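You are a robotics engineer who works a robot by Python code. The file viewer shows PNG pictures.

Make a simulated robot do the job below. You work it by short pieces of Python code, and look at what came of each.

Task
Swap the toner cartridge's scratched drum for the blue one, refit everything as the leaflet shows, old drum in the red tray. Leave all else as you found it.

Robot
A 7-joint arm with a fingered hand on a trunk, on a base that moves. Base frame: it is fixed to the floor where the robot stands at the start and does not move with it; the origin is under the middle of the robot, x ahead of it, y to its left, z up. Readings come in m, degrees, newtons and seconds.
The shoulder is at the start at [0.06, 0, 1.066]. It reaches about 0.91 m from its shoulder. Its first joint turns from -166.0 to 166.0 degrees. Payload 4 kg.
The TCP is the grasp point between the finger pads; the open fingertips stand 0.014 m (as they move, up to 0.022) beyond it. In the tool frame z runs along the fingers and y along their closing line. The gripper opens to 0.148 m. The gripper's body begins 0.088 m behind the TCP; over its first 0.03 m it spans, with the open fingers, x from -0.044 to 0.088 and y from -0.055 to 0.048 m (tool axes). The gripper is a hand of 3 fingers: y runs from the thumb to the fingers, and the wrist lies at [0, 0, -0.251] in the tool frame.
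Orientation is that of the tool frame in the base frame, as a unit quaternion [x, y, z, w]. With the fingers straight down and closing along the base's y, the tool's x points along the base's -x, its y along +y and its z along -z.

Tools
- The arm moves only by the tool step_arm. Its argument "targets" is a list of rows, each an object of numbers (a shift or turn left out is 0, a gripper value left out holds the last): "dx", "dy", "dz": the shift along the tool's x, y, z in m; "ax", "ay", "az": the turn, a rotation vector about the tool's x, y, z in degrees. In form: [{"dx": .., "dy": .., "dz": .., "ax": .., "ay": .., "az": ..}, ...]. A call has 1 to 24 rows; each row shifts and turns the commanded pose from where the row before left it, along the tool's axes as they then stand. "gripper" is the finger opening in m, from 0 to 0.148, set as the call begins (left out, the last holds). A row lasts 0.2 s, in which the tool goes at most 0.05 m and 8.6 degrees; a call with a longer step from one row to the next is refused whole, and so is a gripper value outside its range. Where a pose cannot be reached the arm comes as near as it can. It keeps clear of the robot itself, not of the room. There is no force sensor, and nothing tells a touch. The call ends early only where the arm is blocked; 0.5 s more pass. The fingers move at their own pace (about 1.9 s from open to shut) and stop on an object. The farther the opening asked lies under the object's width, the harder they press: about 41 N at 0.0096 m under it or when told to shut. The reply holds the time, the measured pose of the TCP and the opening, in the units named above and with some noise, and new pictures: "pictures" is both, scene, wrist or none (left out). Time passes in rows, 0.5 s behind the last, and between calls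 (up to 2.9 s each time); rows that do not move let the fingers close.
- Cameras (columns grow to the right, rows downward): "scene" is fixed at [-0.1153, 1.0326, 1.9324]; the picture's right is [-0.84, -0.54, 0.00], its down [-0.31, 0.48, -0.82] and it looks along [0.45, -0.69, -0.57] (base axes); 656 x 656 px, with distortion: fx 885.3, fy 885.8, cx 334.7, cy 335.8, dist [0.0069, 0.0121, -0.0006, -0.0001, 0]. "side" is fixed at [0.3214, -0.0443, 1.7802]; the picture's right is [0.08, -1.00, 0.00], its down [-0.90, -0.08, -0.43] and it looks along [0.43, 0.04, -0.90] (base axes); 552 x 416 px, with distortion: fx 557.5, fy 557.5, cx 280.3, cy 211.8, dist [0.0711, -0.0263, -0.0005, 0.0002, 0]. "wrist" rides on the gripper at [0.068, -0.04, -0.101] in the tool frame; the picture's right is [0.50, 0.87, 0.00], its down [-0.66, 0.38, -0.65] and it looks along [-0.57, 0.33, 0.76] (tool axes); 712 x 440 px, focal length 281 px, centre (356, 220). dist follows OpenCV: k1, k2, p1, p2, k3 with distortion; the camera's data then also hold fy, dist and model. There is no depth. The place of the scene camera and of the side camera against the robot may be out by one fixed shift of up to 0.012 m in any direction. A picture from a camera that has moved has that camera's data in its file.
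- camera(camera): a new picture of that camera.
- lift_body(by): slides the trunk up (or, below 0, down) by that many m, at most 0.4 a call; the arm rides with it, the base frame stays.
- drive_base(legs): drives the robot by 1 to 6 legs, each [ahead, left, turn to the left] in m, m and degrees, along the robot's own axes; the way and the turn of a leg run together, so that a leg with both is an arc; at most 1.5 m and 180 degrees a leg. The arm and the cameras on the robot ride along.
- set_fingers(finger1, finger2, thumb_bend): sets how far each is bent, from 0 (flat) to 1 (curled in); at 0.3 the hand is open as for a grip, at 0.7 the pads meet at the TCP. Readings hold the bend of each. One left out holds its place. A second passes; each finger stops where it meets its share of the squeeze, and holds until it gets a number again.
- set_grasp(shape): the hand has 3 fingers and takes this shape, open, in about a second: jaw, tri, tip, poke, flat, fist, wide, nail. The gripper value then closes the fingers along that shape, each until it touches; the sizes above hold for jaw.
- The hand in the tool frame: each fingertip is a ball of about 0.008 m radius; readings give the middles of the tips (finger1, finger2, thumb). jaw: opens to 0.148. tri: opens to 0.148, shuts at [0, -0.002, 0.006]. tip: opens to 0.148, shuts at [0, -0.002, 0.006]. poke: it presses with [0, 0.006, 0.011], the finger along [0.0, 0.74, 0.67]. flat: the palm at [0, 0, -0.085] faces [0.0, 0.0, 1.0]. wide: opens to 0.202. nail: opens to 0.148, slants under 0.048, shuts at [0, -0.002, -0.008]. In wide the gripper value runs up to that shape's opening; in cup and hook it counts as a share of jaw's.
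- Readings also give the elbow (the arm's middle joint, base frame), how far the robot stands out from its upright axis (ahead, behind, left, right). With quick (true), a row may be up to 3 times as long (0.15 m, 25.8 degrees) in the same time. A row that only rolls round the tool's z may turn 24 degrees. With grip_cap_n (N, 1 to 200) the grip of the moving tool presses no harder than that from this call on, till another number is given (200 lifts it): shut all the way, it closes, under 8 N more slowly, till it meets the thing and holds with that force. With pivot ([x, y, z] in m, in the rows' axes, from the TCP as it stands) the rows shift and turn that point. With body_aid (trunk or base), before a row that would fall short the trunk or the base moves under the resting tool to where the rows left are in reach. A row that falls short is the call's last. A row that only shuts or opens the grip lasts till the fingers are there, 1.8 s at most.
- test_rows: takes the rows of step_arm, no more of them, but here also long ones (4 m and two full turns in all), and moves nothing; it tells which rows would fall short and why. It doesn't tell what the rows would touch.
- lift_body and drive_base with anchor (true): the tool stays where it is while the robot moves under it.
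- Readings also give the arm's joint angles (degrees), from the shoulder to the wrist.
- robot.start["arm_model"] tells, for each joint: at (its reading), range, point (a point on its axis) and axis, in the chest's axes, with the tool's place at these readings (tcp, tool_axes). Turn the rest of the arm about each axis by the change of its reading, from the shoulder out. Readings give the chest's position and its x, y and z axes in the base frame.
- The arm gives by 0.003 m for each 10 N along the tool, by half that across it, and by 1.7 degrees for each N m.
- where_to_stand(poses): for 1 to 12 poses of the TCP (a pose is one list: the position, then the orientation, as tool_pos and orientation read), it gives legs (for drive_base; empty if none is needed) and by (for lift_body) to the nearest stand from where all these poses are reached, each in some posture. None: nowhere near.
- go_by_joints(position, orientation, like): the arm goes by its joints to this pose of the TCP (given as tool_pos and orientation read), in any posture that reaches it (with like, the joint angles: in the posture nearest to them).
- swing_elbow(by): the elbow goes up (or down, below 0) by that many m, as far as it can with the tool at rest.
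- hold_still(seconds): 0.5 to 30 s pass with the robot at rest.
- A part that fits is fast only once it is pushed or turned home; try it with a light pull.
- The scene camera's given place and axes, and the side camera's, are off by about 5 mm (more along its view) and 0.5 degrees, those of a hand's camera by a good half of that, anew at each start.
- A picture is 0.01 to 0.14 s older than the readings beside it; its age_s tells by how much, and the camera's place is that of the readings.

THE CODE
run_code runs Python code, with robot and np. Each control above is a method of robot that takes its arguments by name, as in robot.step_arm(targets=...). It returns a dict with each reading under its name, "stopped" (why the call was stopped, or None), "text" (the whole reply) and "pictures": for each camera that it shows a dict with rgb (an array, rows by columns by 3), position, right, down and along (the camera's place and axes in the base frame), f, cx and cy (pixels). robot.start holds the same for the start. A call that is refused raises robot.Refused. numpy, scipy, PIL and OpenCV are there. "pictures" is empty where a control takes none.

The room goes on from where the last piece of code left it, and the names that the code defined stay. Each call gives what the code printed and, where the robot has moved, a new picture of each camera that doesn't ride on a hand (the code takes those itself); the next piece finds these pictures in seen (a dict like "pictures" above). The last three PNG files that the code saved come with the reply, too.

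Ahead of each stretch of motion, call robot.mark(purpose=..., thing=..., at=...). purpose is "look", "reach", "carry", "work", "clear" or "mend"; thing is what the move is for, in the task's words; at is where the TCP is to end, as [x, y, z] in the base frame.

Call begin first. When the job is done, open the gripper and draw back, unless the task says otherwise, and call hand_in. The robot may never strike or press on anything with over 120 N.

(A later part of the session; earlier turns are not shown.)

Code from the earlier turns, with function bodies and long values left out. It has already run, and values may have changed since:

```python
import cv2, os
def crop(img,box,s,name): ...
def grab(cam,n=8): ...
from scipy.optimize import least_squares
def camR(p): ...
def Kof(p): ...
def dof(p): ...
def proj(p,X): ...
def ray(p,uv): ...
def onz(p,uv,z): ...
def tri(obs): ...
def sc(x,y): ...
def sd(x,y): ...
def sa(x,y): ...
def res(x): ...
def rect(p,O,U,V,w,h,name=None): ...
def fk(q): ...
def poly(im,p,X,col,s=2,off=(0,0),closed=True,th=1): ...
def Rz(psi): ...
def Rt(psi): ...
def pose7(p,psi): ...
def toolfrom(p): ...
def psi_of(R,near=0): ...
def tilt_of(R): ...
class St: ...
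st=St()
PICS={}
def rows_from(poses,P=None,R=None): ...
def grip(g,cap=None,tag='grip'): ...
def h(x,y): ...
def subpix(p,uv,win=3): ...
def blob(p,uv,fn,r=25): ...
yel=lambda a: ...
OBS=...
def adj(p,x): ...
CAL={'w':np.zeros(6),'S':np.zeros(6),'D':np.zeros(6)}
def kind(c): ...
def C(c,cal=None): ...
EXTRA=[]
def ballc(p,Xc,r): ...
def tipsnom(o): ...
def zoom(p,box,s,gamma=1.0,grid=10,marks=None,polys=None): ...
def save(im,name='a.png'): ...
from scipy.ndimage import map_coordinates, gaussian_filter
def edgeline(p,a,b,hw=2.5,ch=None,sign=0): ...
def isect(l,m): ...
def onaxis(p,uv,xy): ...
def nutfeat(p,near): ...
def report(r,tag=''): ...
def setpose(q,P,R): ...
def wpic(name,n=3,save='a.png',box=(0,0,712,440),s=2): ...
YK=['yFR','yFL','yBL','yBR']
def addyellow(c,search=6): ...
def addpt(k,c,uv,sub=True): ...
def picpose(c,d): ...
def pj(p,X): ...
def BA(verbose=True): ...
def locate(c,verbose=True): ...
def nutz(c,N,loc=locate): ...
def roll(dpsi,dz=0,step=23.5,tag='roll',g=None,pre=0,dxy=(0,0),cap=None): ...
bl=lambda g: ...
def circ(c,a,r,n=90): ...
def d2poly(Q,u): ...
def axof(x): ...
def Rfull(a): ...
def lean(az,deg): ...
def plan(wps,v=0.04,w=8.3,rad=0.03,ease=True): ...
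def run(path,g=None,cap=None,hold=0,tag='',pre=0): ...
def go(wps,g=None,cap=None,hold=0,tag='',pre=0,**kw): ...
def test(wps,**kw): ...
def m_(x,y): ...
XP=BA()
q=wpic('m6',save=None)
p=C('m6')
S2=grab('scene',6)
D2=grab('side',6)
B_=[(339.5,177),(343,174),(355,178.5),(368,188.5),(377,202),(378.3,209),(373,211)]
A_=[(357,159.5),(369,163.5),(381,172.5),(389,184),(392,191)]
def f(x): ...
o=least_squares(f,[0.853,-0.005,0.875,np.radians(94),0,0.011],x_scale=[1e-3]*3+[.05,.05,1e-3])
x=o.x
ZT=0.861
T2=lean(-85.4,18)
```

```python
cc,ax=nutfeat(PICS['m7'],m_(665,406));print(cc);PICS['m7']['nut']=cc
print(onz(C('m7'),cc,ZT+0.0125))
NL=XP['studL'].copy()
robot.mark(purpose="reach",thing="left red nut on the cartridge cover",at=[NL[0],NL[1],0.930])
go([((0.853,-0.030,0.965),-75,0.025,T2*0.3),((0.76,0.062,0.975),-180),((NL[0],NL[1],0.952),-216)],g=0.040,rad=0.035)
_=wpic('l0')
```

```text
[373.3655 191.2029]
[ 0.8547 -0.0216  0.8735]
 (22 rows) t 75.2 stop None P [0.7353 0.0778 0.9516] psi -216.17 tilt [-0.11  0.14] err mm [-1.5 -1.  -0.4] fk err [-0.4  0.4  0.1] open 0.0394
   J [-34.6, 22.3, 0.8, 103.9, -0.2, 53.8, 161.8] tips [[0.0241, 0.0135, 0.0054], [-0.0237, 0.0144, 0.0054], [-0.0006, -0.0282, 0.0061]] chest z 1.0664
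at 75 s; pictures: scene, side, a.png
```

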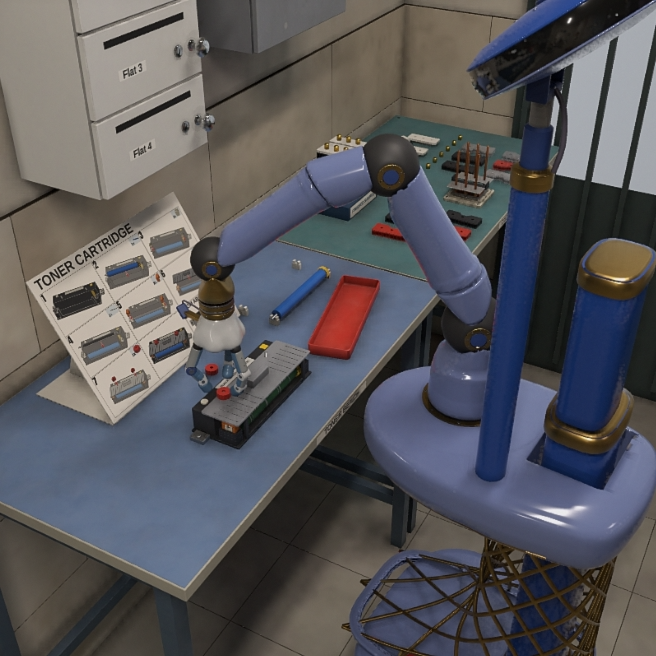

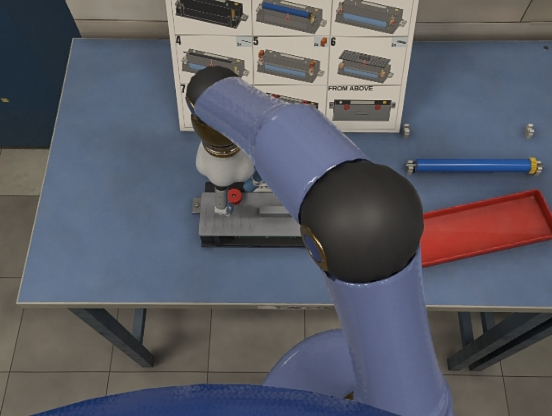

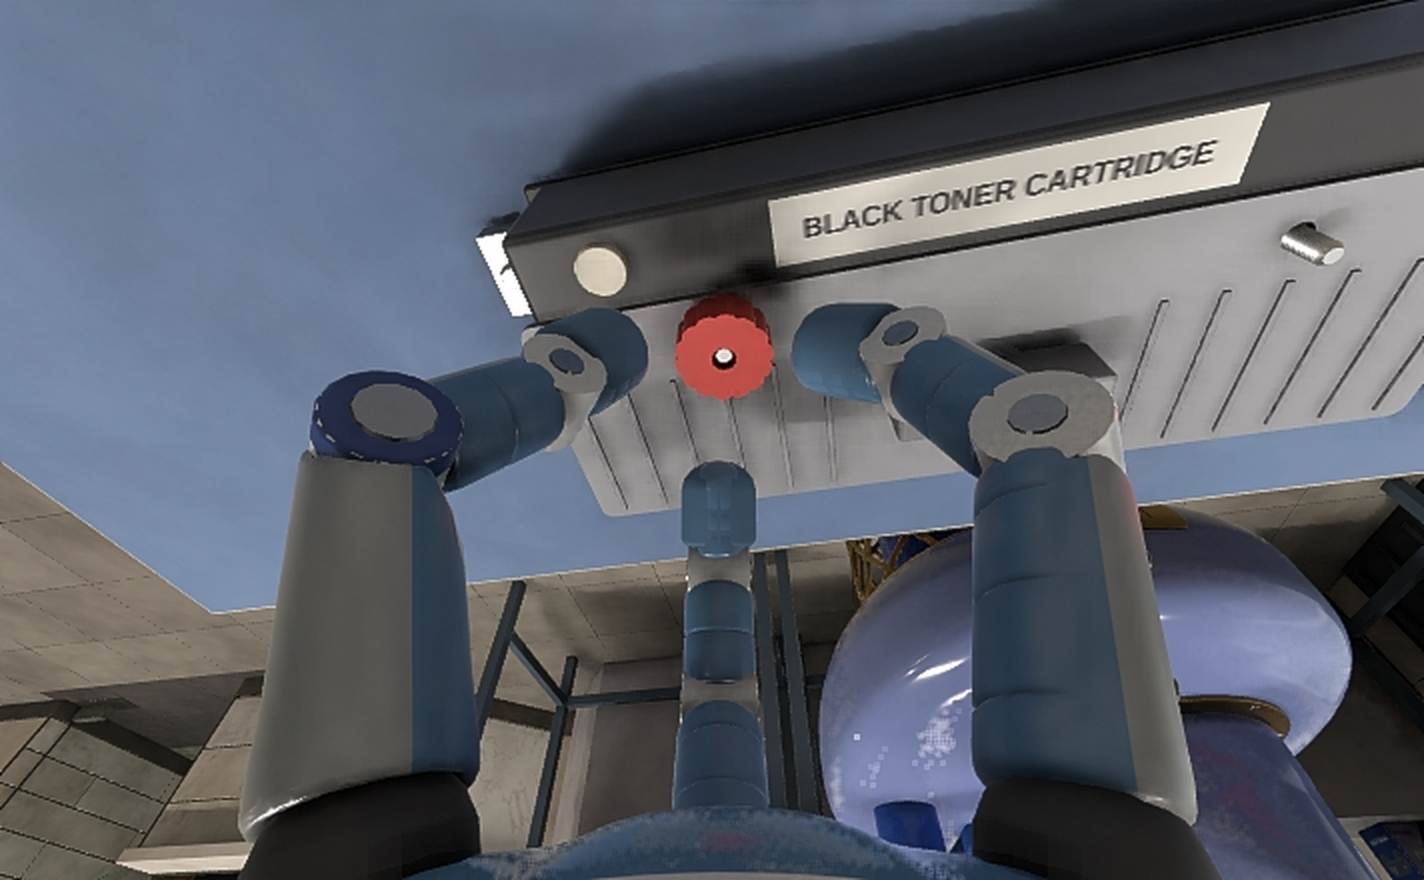

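```python
LK=['labF','labLF','labLB','labB']
def addquad(c,ks,Q,hw=2):
    for it in range(2):
        Ls=[edgeline(PICS[c],Q[i],Q[(i+1)%4],hw) for i in range(4)]
        Q=[isect(Ls[i-1],Ls[i]) for i in range(4)]
    for k,q in zip(ks,Q): OBS[k][c]=q
addquad('l0',LK,[h(1241,183),h(777,266),h(769,201),h(1271,101)])
for c in ('n6','m3'): addquad(c,LK,proj(C(c),[XP[k] for k in LK])) if c=='n6' else None
addpt('white','l0',blob(PICS['l0'],h(600,271),lambda a:a.mean(2),17),False)
addpt('studL','l0',h(724,356),False);addpt('studR','l0',h(1334,256),False)
addpt('studR','m2',(398.4,235.5),False);addpt('studR','m1',m_(755,488),False);addpt('white','m1',m_(241,912),False);addpt('studL','m1',m_(376,938),False)
addpt('labLB','m1',m_(272,796));addpt('labLF','m1',m_(349,821));addpt('labB','m1',m_(513,428));addpt('labF','m1',m_(605,468))
addpt('labB','m2',m_(498,507));addpt('labLB','m2',m_(247,883));addpt('labLF','m2',m_(332,907))
ZT_OBS=[]
EXTRA[:]=[lambda cal,X: np.array([(X['labF'][2]-X['labLF'][2])/0.0002,(X['labB'][2]-X['labLB'][2])/0.0002,(X['studL'][2]-X['studR'][2])/0.0002])]
XP=BA();NR=XP['studR'].copy();NL=XP['studL'].copy()
cc,ax=nutfeat(PICS['l0'],h(724,358));print(onaxis(C('l0'),cc,NL))
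```

```text
w [-0.73 -2.63 -1.29] [-0.03  0.31  0.01] +- [0.31 0.68 0.85] [0.08 0.08 0.1 ]
S [ 4.78 11.35 -4.38] [-0.3  -0.02  0.43] +- [7.18 9.64 8.29] [0.29 0.23 0.29]
D [-3.65  8.07  6.8 ] [0.29 0.16 0.32] +- [5.83 6.4  4.12] [0.37 0.33 0.17]
l0 [0.7358 0.078  0.9519] [0.5 0.2 0.3] [-0.01 -0.   -0.01]
m1 [ 0.7781 -0.072   0.9509] [-0.4 -0.1  0.1] [0.   0.   0.02]
m2 [ 0.7773 -0.0714  0.9305] [-0.2 -0.1 -0.3] [-0.01 -0.    0.  ]
m3 [ 0.778  -0.0719  0.9559] [0.1 0.9 0.2] [ 0.01 -0.    0.01]
m4 [ 0.8524 -0.0197  0.8924] [-0.   0.3 -0.7] [-0.   -0.    0.01]
n0 [ 0.7494 -0.0658  0.9313] [-0.1 -0.2  1.5] [-0.  0. -0.]
n1 [ 0.7487 -0.0652  0.931 ] [ 0.  -0.3  0.1] [-0.   -0.   -0.01]
n2 [ 0.7506 -0.0677  0.9318] [ 0.3 -0.6  0.3] [ 0.   -0.01 -0.02]
n6 [ 0.7498 -0.0658  0.9399] [ 0.2 -0.2 -0.5] [-0.03  0.   -0.03]
w0 [ 0.2668 -0.2134  1.0999] [0.  0.1 0. ] [ 0.   -0.    0.01]
w1 [ 0.5827 -0.3924  1.1007] [0.2 0.1 0.3] [ 0.01 -0.02 -0.  ]
w2 [ 0.7191 -0.1583  1.04  ] [-0.1 -0.  -0.1] [ 0.    0.01 -0.01]
w3 [ 0.7518 -0.0974  0.995 ] [-0.5  0.2 -0.5] [0.01 0.01 0.  ]
w4 [ 0.7489 -0.0675  0.9573] [ 0.3 -0.5 -0.1] [ 0.01 -0.01  0.02]
w5 [ 0.7496 -0.0655  0.9304] [-0.4  0.5  0. ] [0. 0. 0.]
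yFR [ 0.7689 -0.1016  0.9109] {'w2': (0.1, -0.0), 'w3': (-0.1, -0.1), 'w4': (-0.1, -0.0), 'w5': (-0.1, -0.0), 'n0': (0.1, -0.0), 'n1': (0.0, 0.1), 'n2': (0.0, 0.0), 'n6': (0.1, 0.1), 'm3': (0.0, -0.2)}
yFL [ 0.7677 -0.0876  0.9109] {'w2': (0.0, 0.1), 'w3': (0.1, 0.0), 'w4': (0.1, -0.1), 'w5': (-0.0, 0.1), 'n0': (-0.0, 0.0), 'n1': (-0.0, -0.1), 'n2': (0.1, -0.0), 'n6': (-0.0, 0.0), 'm3': (-0.0, 0.0)}
yBL [ 0.7818 -0.0865  0.911 ] {'w2': (-0.2, 0.0), 'w3': (-0.1, 0.1), 'w4': (-0.0, -0.0), 'w5': (-0.0, -0.1), 'n0': (-0.1, -0.1), 'n1': (-0.3, 0.4), 'n2': (0.1, 0.1), 'm4': (0.0, -0.0), 'n6': (-0.0, -0.1), 'm3': (-0.0, 0.1)}
yBR [ 0.783  -0.1005  0.9111] {'w2': (0.1, -0.1), 'w3': (-0.1, 0.0), 'w4': (0.0, -0.0), 'w5': (0.1, 0.1), 'n0': (0.1, 0.0), 'n1': (0.0, -0.2), 'n2': (-0.2, -0.1), 'n6': (0.1, -0.0), 'm3': (-0.0, 0.1)}
labF [ 0.7633 -0.0484  0.9113] {'w2': (0.1, -0.4), 'w3': (-0.1, -0.1), 'w4': (-0.0, 0.1), 'n1': (0.5, 0.1), 'm4': (-0.2, -0.1), 'n6': (-0.4, -0.0), 'l0': (0.1, -0.1), 'm1': (-0.3, -0.3)}
labB [ 0.7802 -0.047   0.9112] {'w2': (-0.2, -0.3), 'w3': (-0.2, 0.1), 'w4': (0.4, 0.4), 'n1': (0.5, 0.2), 'm4': (-0.0, 0.1), 'n6': (-0.4, -0.0), 'l0': (-0.1, 0.0), 'm1': (-0.9, -0.6), 'm2': (0.3, 0.3)}
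leafRB [ 0.9317 -0.2136  0.8644] {'w2': (-0.2, -0.1), 'w3': (-0.1, -0.2), 'S': (0.7, -0.3), 'D': (-0.1, -0.5)}
yc [ 0.7754 -0.0941  0.9111] {'w1': (0.2, -0.3), 'w2': (0.1, 0.2), 'w3': (0.0, 0.0), 'w4': (0.0, -0.0), 'w0': (0.2, 0.1), 'S': (0.3, 0.1), 'D': (-0.1, 0.1)}
studR [ 0.7492 -0.0665  0.9252] {'w2': (0.2, 0.4), 'w3': (0.2, -0.2), 'w4': (0.0, 0.2), 'l0': (0.2, 0.3), 'm2': (-0.3, -0.1), 'm1': (0.3, 0.5)}
screwR [ 0.7647 -0.1368  0.8687] {'w1': (0.0, 0.8), 'w2': (-0.1, -0.3), 'w4': (-0.5, -0.9), 'D': (0.2, -0.2), 'n2': (0.2, -0.3), 'n6': (-0.1, 0.9)}
white [0.7593 0.1075 0.9129] {'w4': (-0.0, 0.3), 'S': (0.1, 0.4), 'D': (-0.1, 0.1), 'n6': (0.2, 0.0), 'm3': (-0.2, 0.0), 'l0': (0.1, -0.7), 'm1': (0.1, 0.9)}
rib1 [ 0.7348 -0.0408  0.9147] {'w3': (0.5, -0.2), 'w4': (0.4, 0.1), 'n1': (0.1, -0.4), 'w5': (0.4, -0.0), 'n0': (-0.2, 0.7)}
axleL [ 0.8521 -0.223   0.8785] {'w2': (-0.7, -0.4), 'S': (-0.6, 0.0), 'D': (-0.1, 0.1), 'w1': (-0.3, 1.6)}
nutL [0.7378 0.077  0.9261] {'S': (0.2, 0.1), 'D': (-0.0, -0.2)}
screwL [0.7414 0.149  0.8691] {'S': (-0.2, -0.1), 'D': (0.0, 0.2)}
covFL [0.6659 0.1275 0.9123] {'S': (-0.1, -0.1), 'D': (0.0, 0.1)}
covFR [ 0.6883 -0.1297  0.9098] {'S': (0.1, 0.0), 'D': (-0.0, -0.1)}
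covBL [0.7437 0.1344 0.9147] {'S': (-0.1, -0.1), 'D': (0.0, 0.1)}
baseFL [0.6642 0.13   0.8629] {'S': (0.0, 0.0), 'D': (-0.0, -0.0)}
trayFL [ 0.6426 -0.2044  0.8869] {'S': (-0.1, -0.0), 'D': (0.0, 0.1)}
trayBL [ 0.7274 -0.1811  0.8844] {'S': (0.1, 0.1), 'D': (-0.0, -0.1)}
trayBR [ 0.818  -0.4522  0.8834] {'S': (0.0, 0.0), 'D': (-0.0, -0.0)}
rest2L [ 0.9299 -0.2234  0.8829] {'S': (-0.1, -0.1), 'D': (0.0, 0.1)}
rest2R [ 0.9491 -0.4506  0.8836] {'S': (-0.3, -0.2), 'D': (0.0, 0.2)}
leafLB [0.898  0.2072 0.8633] {'n2': (-0.2, 0.1), 'S': (0.0, 0.1), 'D': (0.1, -0.0), 'm4': (-0.2, -0.2)}
labLB [0.7715 0.0625 0.9112] {'n6': (-0.1, -0.4), 'm3': (0.1, 0.6), 'l0': (-0.1, -0.2), 'm1': (0.5, 0.1), 'm2': (0.2, -0.0)}
labLF [0.7544 0.0611 0.9113] {'n6': (-0.2, -0.2), 'm3': (0.0, 0.0), 'l0': (-0.1, 0.1), 'm1': (0.2, 0.1), 'm2': (0.1, -0.4)}
studL [0.7376 0.0769 0.9254] {'n6': (0.2, -0.5), 'm3': (0.3, -0.3), 'n2': (-0.6, -0.2), 'l0': (-0.5, 0.3), 'm1': (0.3, -0.3)}
(np.float64(0.9265), array([-0.6,  0. ]))
at 75 s; pictures: none, as the robot has not moved
```

```python
def segs_model():
    Q=[XP[k] for k in LK];Y=[XP[k] for k in YK];S=[]
    for A in (Q,Y):
        c=np.mean(A,0)
        for i in range(4):
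            a,b=A[i],A[(i+1)%4];L=np.linalg.norm(b-a);n=min(int(L/0.0012),30)
            for s in np.linspace(0.0015/L,1-0.0015/L,n): 
                X=a+(b-a)*s;t=(b-a)/L;nn=np.cross([0,0,1],t);nn*=np.sign(nn@(c-X));S.append((X,t,nn))
    w=XP['white']
    for a in np.linspace(0,2*np.pi,24,endpoint=False):
        e=np.array([np.cos(a),np.sin(a),0]);S.append((w+e*WR,np.cross([0,0,1],e),-e))
    return S
WR=0.007
def locate(c,verbose=True,S=None):
    S=S or segs_model();X=np.array([s[0] for s in S]);T=np.array([s[1] for s in S]);N=np.array([s[2] for s in S])
    g=PICS[c]['rgb'][...,0].astype(np.float32);d=np.zeros(6)
    for hw in (5,2.5,1.5):
        p=adj(picpose(c,d),CAL['w']);U=pj(p,X);t=pj(p,X+T*1e-3)-U;t/=np.linalg.norm(t,axis=1)[:,None];n=np.c_[-t[:,1],t[:,0]]
        n*=np.sign((n*(pj(p,X+N*1e-3)-U)).sum(1))[:,None]
        o=np.arange(-hw-2,hw+2.01,0.1);Z=U[:,None]+o[None,:,None]*n[:,None]
        v=cv2.remap(g,Z[...,0].astype(np.float32),Z[...,1].astype(np.float32),cv2.INTER_CUBIC)
        dv=np.gradient(gaussian_filter(v,(0,4)),axis=1)*10;i=20+dv[:,20:-20].argmax(1);mx=dv[np.arange(len(i)),i]
        ok=(mx>22)&(U[:,0]>4)&(U[:,0]<708)&(U[:,1]>4)&(U[:,1]<436)&(((X-p['position'])@p['along'])>0.03)&(i>20)&(i<len(o)-21)
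        M=U+o[i][:,None]*n
        f=lambda d:np.r_[((pj(adj(picpose(c,d),CAL['w']),X[ok])-M[ok])*n[ok]).sum(1)/0.4,d/np.r_[[0.0006]*3,[0.0008]*3]]
        r=least_squares(f,d,x_scale=0.001,loss='cauchy' if hw<5 else 'soft_l1');d=r.x
    PICS[c].update(picpose(c,d))
    if verbose: print('  located',c,PICS[c]['P'],(d[:3]*1000).round(1),'n',ok.sum(),'med res',np.median(np.abs(r.fun[:-6]*.4)).round(2),'cmd err',((PICS[c]['P']-PICS[c]['cmd'][:3])*1000).round(1) if 'cmd' in PICS[c] else '')
    return PICS[c]['P']
p=C('l0');print(np.linalg.norm(onz(p,h(574,269),0.9129)-onz(p,h(627,273),0.9129)))
locate('l0')
go([((NL[0]+0.0005,NL[1]+0.0003,0.9255),-216)],g=0.034,v=0.009)
_=wpic('l1',box=(206,90,506,330),s=4);locate('l1')
```

```text
0.013728938675106567
  located l0 [0.7365 0.0778 0.9533] [1.2 0.1 1.7] n 108 med res 0.13 cmd err [-0.2 -0.9  1.3]
 (4 rows) t 76.5 stop None P [0.7365 0.0769 0.9303] psi -216.02 tilt [-0.2  0.2] err mm [-1.5 -0.3  4.8] fk err [0.1 0.9 4.5] open 0.0346
   J [-34.5, 24.4, 0.6, 105.1, -0.1, 50.5, 161.3] tips [[0.0201, 0.0113, 0.0065], [-0.0189, 0.0113, 0.0061], [-0.0001, -0.0256, 0.0059]] chest z 1.0666
  located l1 [0.7372 0.0767 0.9302] [ 0.7 -0.3 -0.1] n 93 med res 0.11 cmd err [-0.8 -0.6  4.7]
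at 76 s; pictures: scene, side, a.png
```

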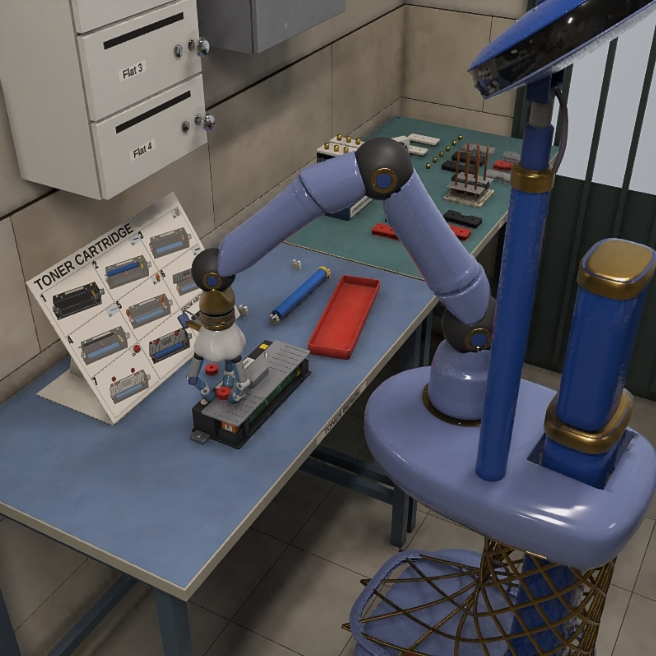

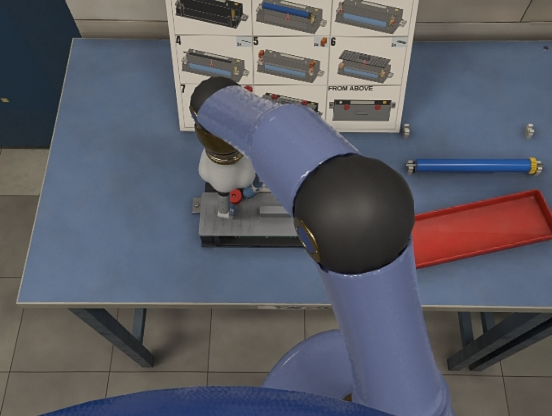

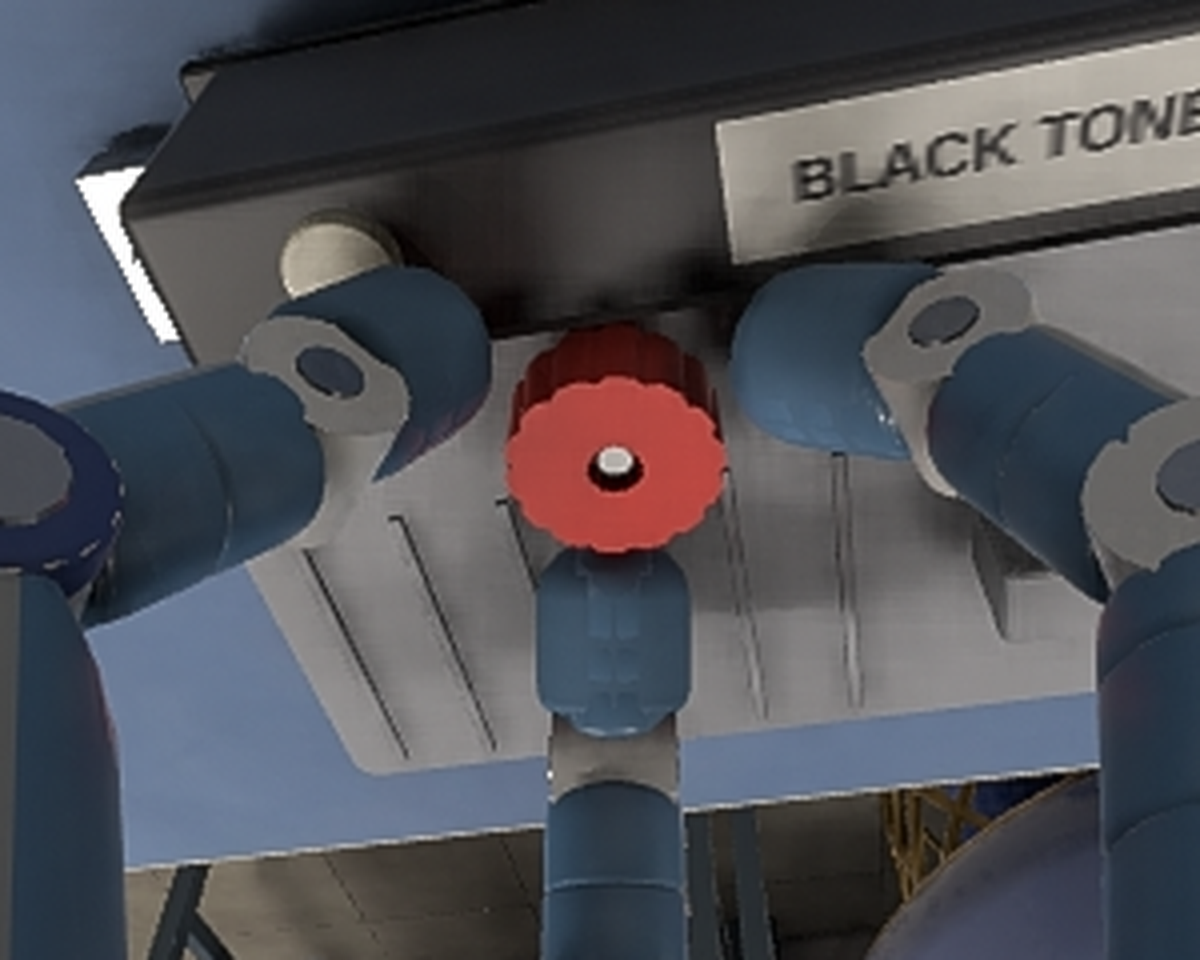

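```python
robot.mark(purpose="work",thing="left red nut (unscrew)",at=[NL[0],NL[1],0.934])
path=[np.r_[st.P[:2],0.9297,st.psi]]*2
n=16;wt=np.ones(n+1);wt[0]=wt[-1]=.5;f=np.cumsum(wt)/wt.sum()
path+=[np.r_[st.P[:2],0.9297+0.0011*a,st.psi+367*a] for a in f]
run(path,g=0.0,cap=200,tag='turn1')
_=wpic('l2',save=None);zt=nutz('l2',NL,locate)
roll(-216-st.psi,0.9303-st.P[2],g=0.036,pre=1,tag='back')
roll(367,0.0012,g=0.0,cap=15,pre=1,tag='turn2')
_=wpic('l3',save=None);zt=nutz('l3',NL,locate)
save(np.hstack([zoom(PICS[k],(306,150,416,260),7,0.7) for k in ('l2','l3')]),'b.png')
```

```text
turn1 (19 rows) t 80.7 stop None P [0.7494 0.0723 0.9303] psi 150.90 tilt [ 0.92 -0.02] err mm [11.3 -5.  -0.5] fk err [ 8.9 -3.7 -0.9] open 0.0065
   J [17.6, 53.2, 78.4, 104.8, -56.7, 71.9, -162.6] tips [[-0.015, 0.0166, -0.0044], [-0.0071, -0.0151, -0.0033], [-0.0001, -0.0102, 0.0026]] chest z 1.0649
  located l2 [0.7492 0.0722 0.9297] [-0.2 -0.1 -0.6] n 109 med res 0.1 cmd err [11.1 -5.1 -1.1]
  nut [358.2745 203.788 ] (np.float64(0.9074), array([-8. , -0.3]))
back (18 rows) t 85.5 stop None P [0.7377 0.0766 0.9326] psi -216.17 tilt [-0.14 -0.14] err mm [-0.3 -0.6  2.3] fk err [0.1 0.6 2.1] open 0.035
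   J [-34.3, 24.2, 1.0, 104.9, -0.6, 51.0, 162.0] tips [[0.0226, 0.0123, 0.0061], [-0.0228, 0.0131, 0.006], [0.0003, -0.0251, 0.0064]] chest z 1.0665
turn2 (18 rows) t 90.0 stop None P [0.7385 0.0768 0.9334] psi 151.23 tilt [0.1  0.03] err mm [ 0.5 -0.5  1.9] fk err [-0.5  0.8  1.9] open 0.0196
   J [17.2, 53.2, 79.0, 105.1, -55.7, 72.3, -162.3] tips [[0.0143, 0.0085, 0.0057], [-0.0152, 0.0086, 0.0051], [0.0001, -0.017, 0.006]] chest z 1.0662
  located l3 [0.738  0.0769 0.9342] [-0.6  0.2  0.8] n 106 med res 0.13 cmd err [-0.1 -0.3  2.7]
  nut [359.4908 205.5807] (np.float64(0.9287), array([-0., -0.]))
at 90 s; pictures: scene, side, b.png
```

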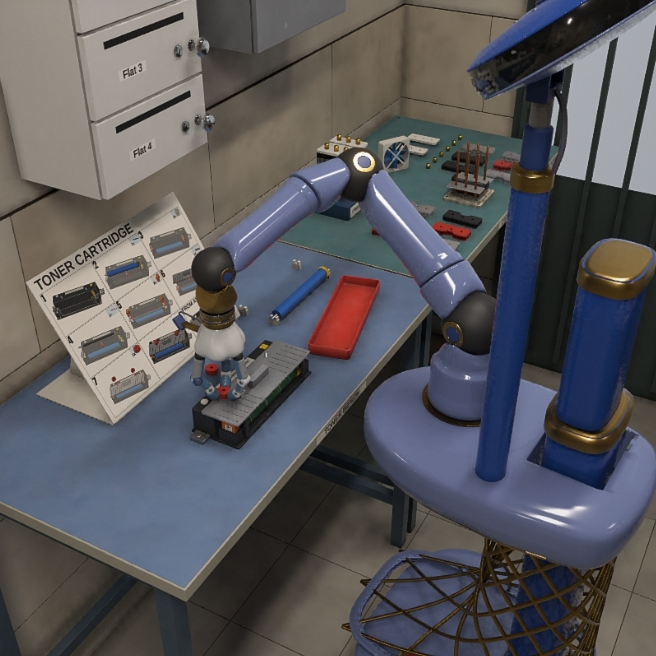

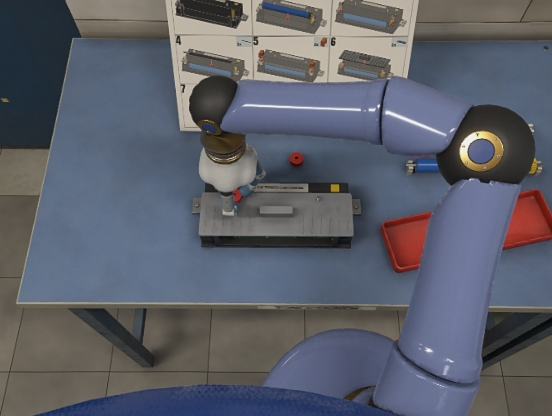

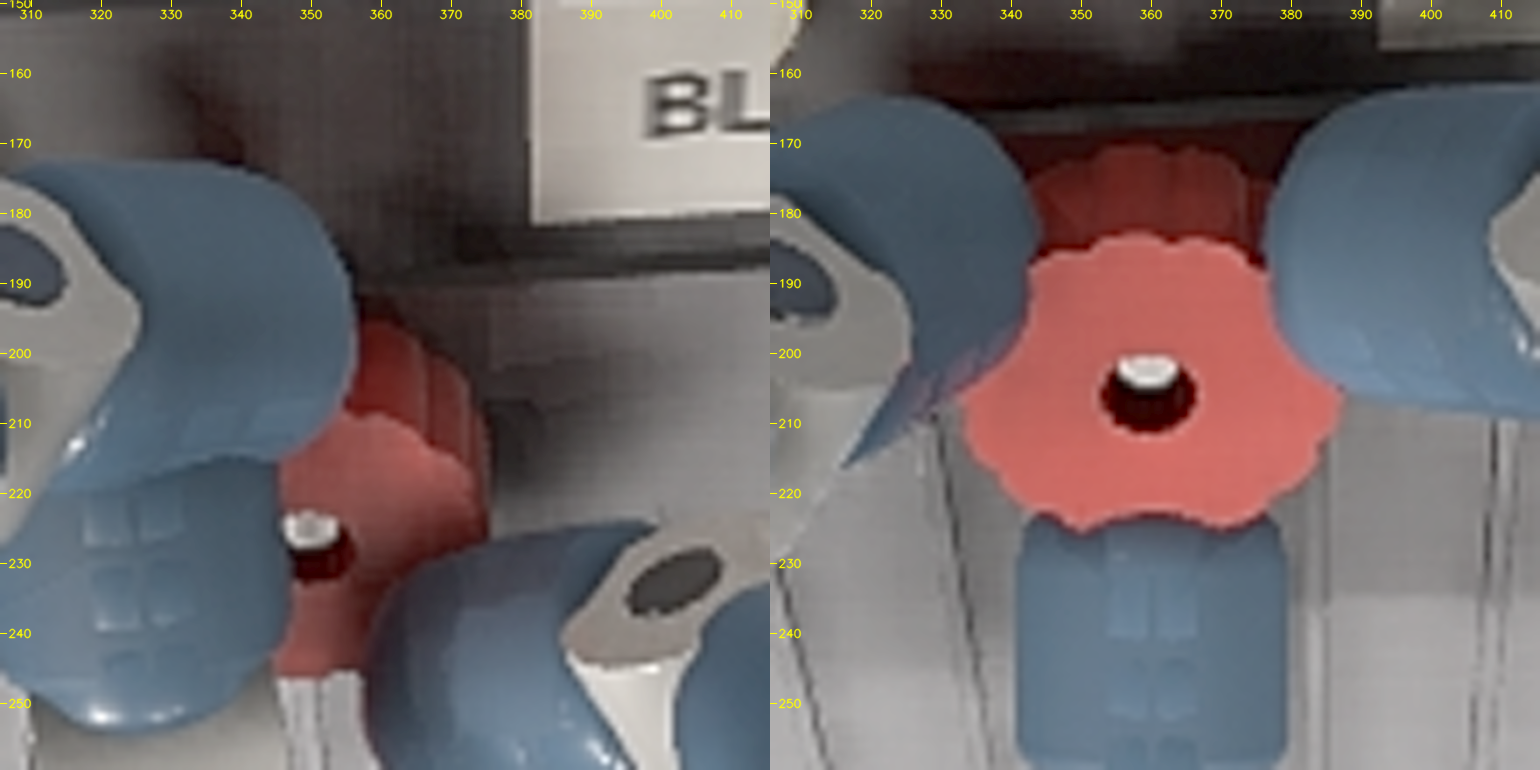

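```python
roll(-216-st.psi,0.9295-st.P[2],g=0.036,pre=1,tag='back',dxy=(-0.0003,0.0002))
_=wpic('l4',save=None);nutz('l4',NL,locate)
roll(367,0.0011,g=0.0,cap=12,pre=1,tag='turn3')
_=wpic('l5',save=None);zt=nutz('l5',NL,locate)
save(np.hstack([zoom(PICS[k],(306,150,416,260),7,0.7) for k in ('l4','l5')]),'b.png')
```

```text
back (18 rows) t 95.8 stop None P [0.7372 0.0766 0.9306] psi -216.03 tilt [-0.18 -0.02] err mm [-0.5 -0.9  1.1] fk err [-0.2  0.5  1.1] open 0.0369
   J [-33.5, 24.3, 1.9, 105.1, -0.8, 50.7, 161.9] tips [[0.0224, 0.0134, 0.0059], [-0.0221, 0.0131, 0.0048], [0.0001, -0.0261, 0.0058]] chest z 1.0675
  located l4 [0.7369 0.0765 0.9307] [-0.3 -0.1  0.1] n 92 med res 0.12 cmd err [-0.8 -0.9  1.2]
  nut [358.8533 207.9871] (np.float64(0.9283), array([-0.5,  0. ]))
turn3 (18 rows) t 101.1 stop None P [0.7373 0.0764 0.9327] psi 151.03 tilt [-0.02  0.05] err mm [-0.5 -1.   2.1] fk err [-0.4 -0.2  2. ] open 0.0207
   J [17.3, 53.5, 79.1, 105.1, -55.8, 72.5, -162.1] tips [[0.0164, 0.0092, 0.0053], [-0.0148, 0.009, 0.0048], [0.0009, -0.0187, 0.0064]] chest z 1.0672
  located l5 [0.7376 0.0767 0.9337] [0.3 0.2 1.1] n 105 med res 0.12 cmd err [-0.2 -0.8  3.1]
  nut [359.1747 206.9523] (np.float64(0.9298), array([-0.2, -0. ]))
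at 101 s; pictures: scene, side, b.png
```

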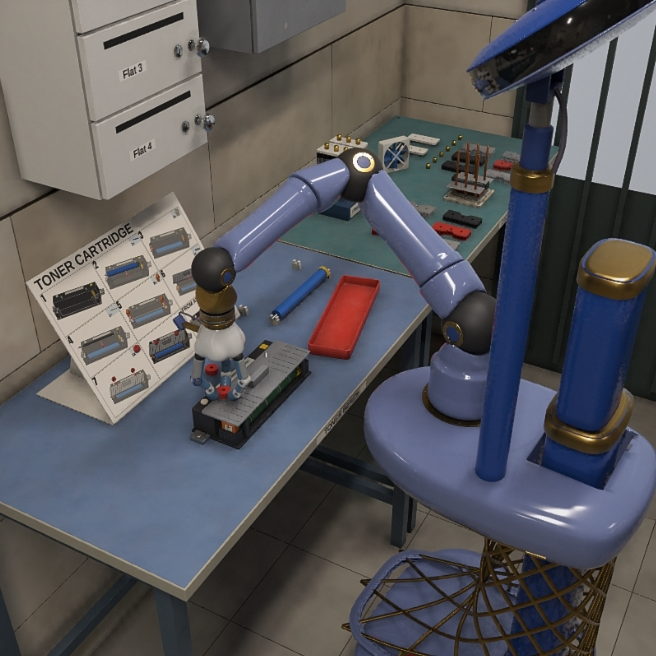

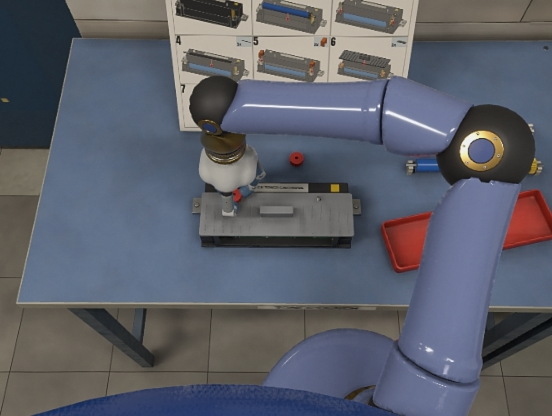

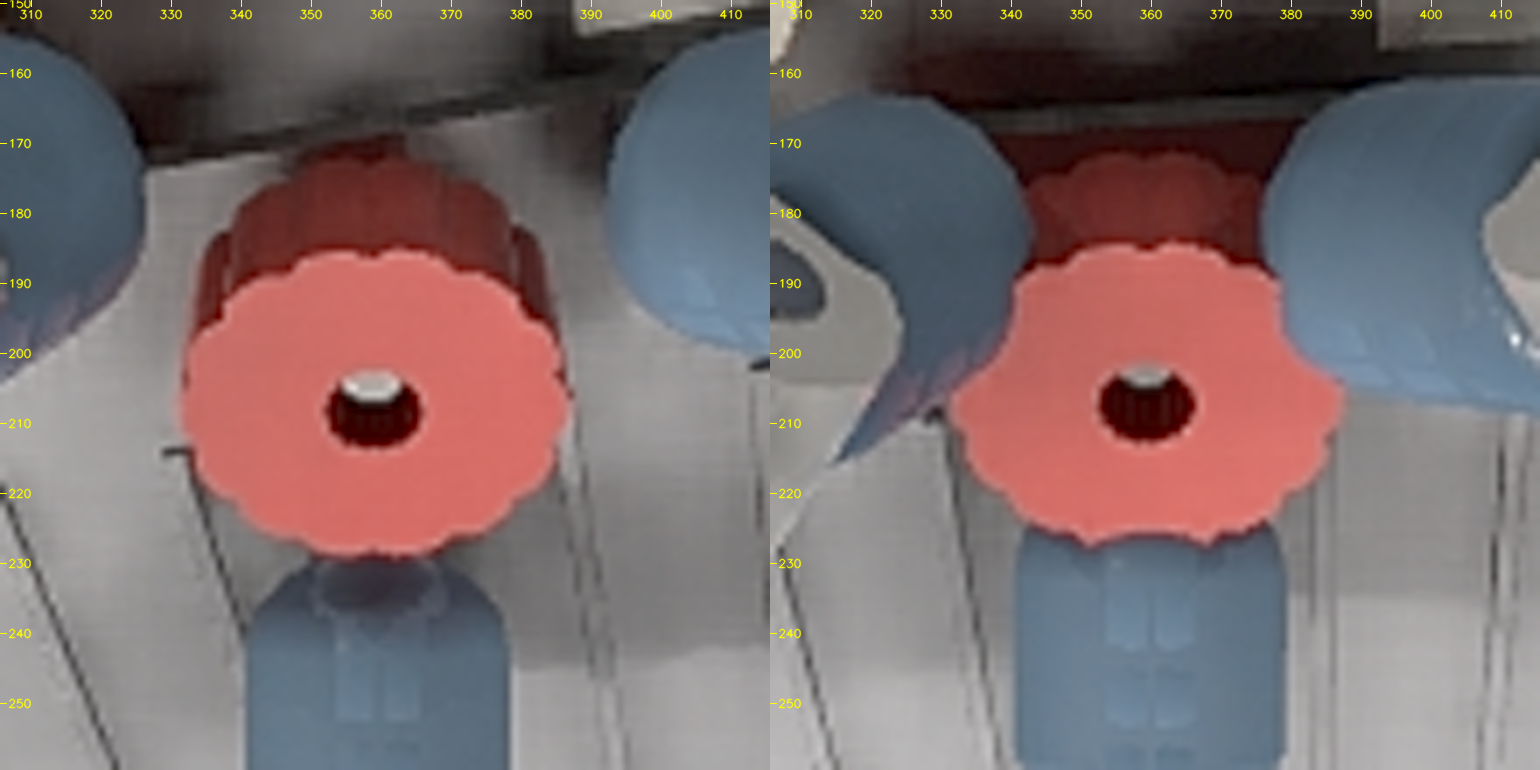

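```python
roll(-216-st.psi,0.9296-st.P[2],g=0.036,pre=1,tag='back',dxy=(0.0003,0.0004))
_=wpic('l6',save=None);nutz('l6',NL,locate)
roll(367,0.0036,g=0.0,cap=12,pre=1,tag='turn4')
_=wpic('l7',save=None);zt=nutz('l7',NL,locate)
save(np.hstack([zoom(PICS[k],(306,150,416,260),7,0.7) for k in ('l6','l7')]),'b.png')
```

```text
back (18 rows) t 106.6 stop None P [0.7366 0.0767 0.9318] psi -215.94 tilt [-0.18 -0.09] err mm [-1.4 -1.2  2.2] fk err [-0.7 -0.2  2.3] open 0.0354
   J [-32.7, 24.2, 3.0, 105.0, -1.6, 51.0, 162.5] tips [[0.0237, 0.0128, 0.0057], [-0.0223, 0.0126, 0.006], [-0.0007, -0.0256, 0.0068]] chest z 1.066
  located l6 [0.7368 0.0768 0.9318] [ 0.1  0.2 -0.1] n 93 med res 0.13 cmd err [-1.3 -1.   2.2]
  nut [359.4954 207.6504] (np.float64(0.9294), array([-0.4,  0. ]))
turn4 (18 rows) t 111.1 stop None P [0.737  0.0769 0.9356] psi 151.41 tilt [-0.04  0.13] err mm [-1.  -1.   2.4] fk err [-0.4  0.   1.5] open 0.0201
   J [17.4, 53.3, 79.3, 105.0, -55.6, 72.5, -162.6] tips [[0.0164, 0.0081, 0.0059], [-0.0137, 0.0085, 0.006], [0.0, -0.0171, 0.0046]] chest z 1.0663
  located l7 [0.738  0.0771 0.9361] [0.9 0.3 0.5] n 108 med res 0.12 cmd err [-0.1 -0.7  2.9]
  nut [361.6122 207.6825] (np.float64(0.9322), array([-1.7, -0. ]))
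at 111 s; pictures: scene, side, b.png
```

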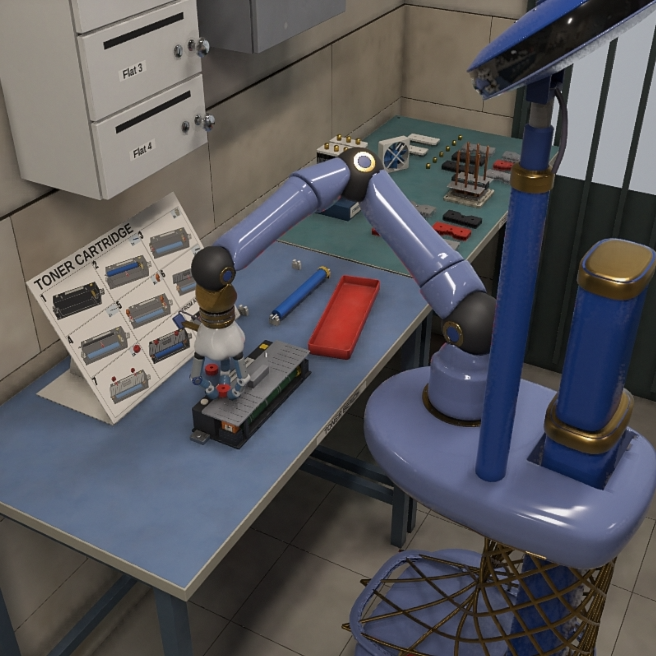

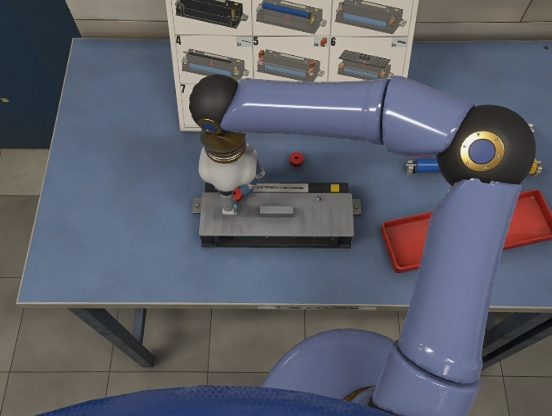

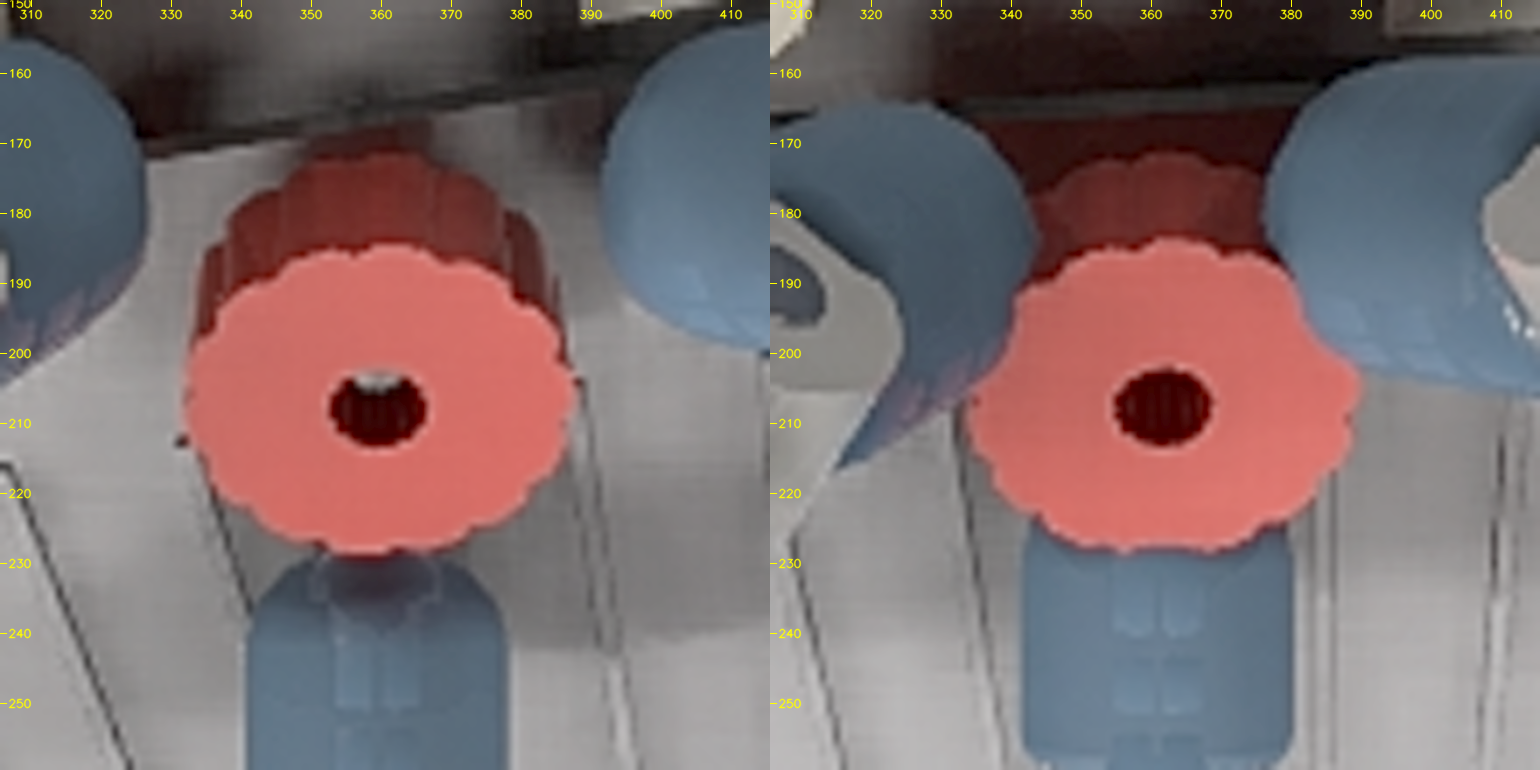

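```python
PKL=np.array([0.849,0.042])
robot.mark(purpose="carry",thing="left red nut, to the bench behind the cartridge",at=[PKL[0],PKL[1],0.876])
go([((st.P[0],st.P[1],0.955),151)],v=0.008)
_=wpic('l8',box=(206,90,506,330),s=4);locate('l8');print(nutfeat(PICS['l8'],(361,208)))
```

```text
(4 rows) t 112.3 stop None P [0.7367 0.0764 0.9562] psi 151.03 tilt [0.05 0.16] err mm [-1.4 -1.4  1.2] fk err [-0.6 -0.3  1.1] open 0.0195
   J [18.2, 51.6, 81.2, 103.7, -53.4, 74.5, -163.5] tips [[0.0162, 0.0084, 0.007], [-0.0137, 0.0085, 0.006], [-0.0001, -0.017, 0.0057]] chest z 1.0662
  located l8 [0.7371 0.076  0.9563] [ 0.4 -0.4  0.2] n 129 med res 0.14 cmd err [-0.9 -1.8  1.3]
(array([362.1561, 206.981 ]), array([10.6097, 13.4339]))
at 112 s; pictures: scene, side, a.png
```

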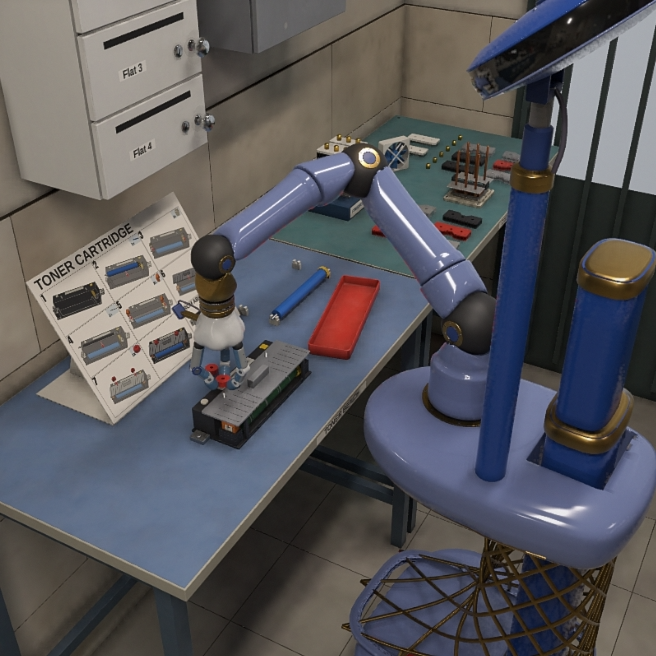

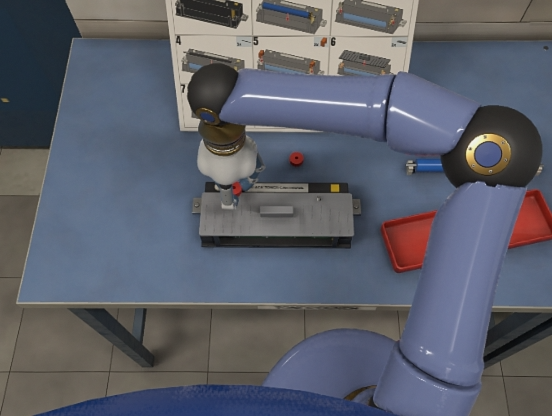

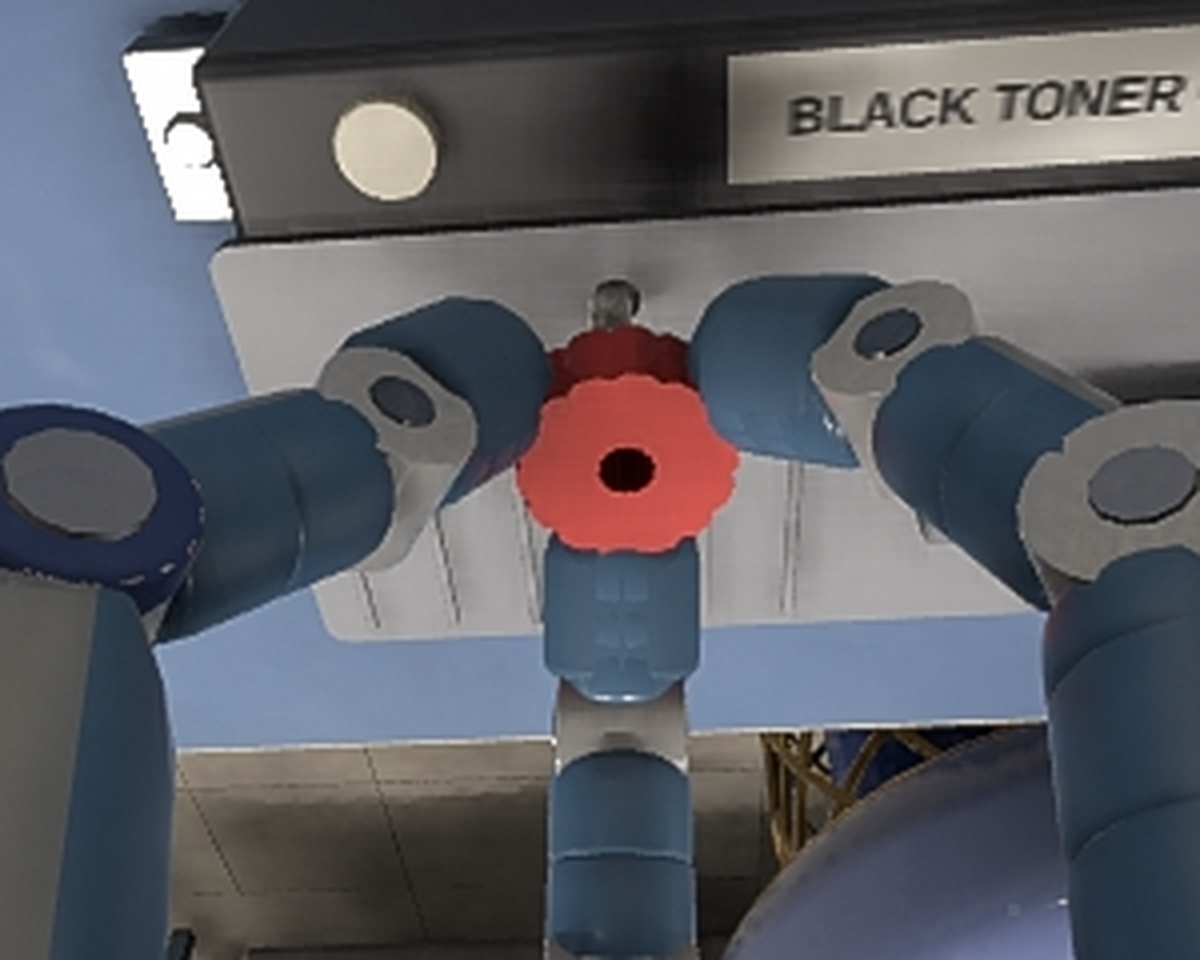

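```python
go([((0.845,0.043,0.955),100),((PKL[0],PKL[1],0.885),94.6,0.02),((PKL[0],PKL[1],0.8742),94.6,0.005)],rad=0.03)
_=wpic('l9');print(nutfeat(PICS['l9'],(361,208)))
```

```text
(12 rows) t 115.2 stop None P [0.8484 0.0408 0.8755] psi 94.48 tilt [-0.14 -0.09] err mm [-0.6 -1.2  1.3] fk err [-0.6 -0.4  0.7] open 0.0201
   J [12.3, 58.3, 61.8, 87.7, -54.1, 67.8, -124.4] tips [[0.0164, 0.0091, 0.006], [-0.0133, 0.0078, 0.0052], [0.0003, -0.0167, 0.0043]] chest z 1.067
(array([361.1831, 208.1853]), array([11.1235, 13.7364]))
at 115 s; pictures: scene, side, a.png
```

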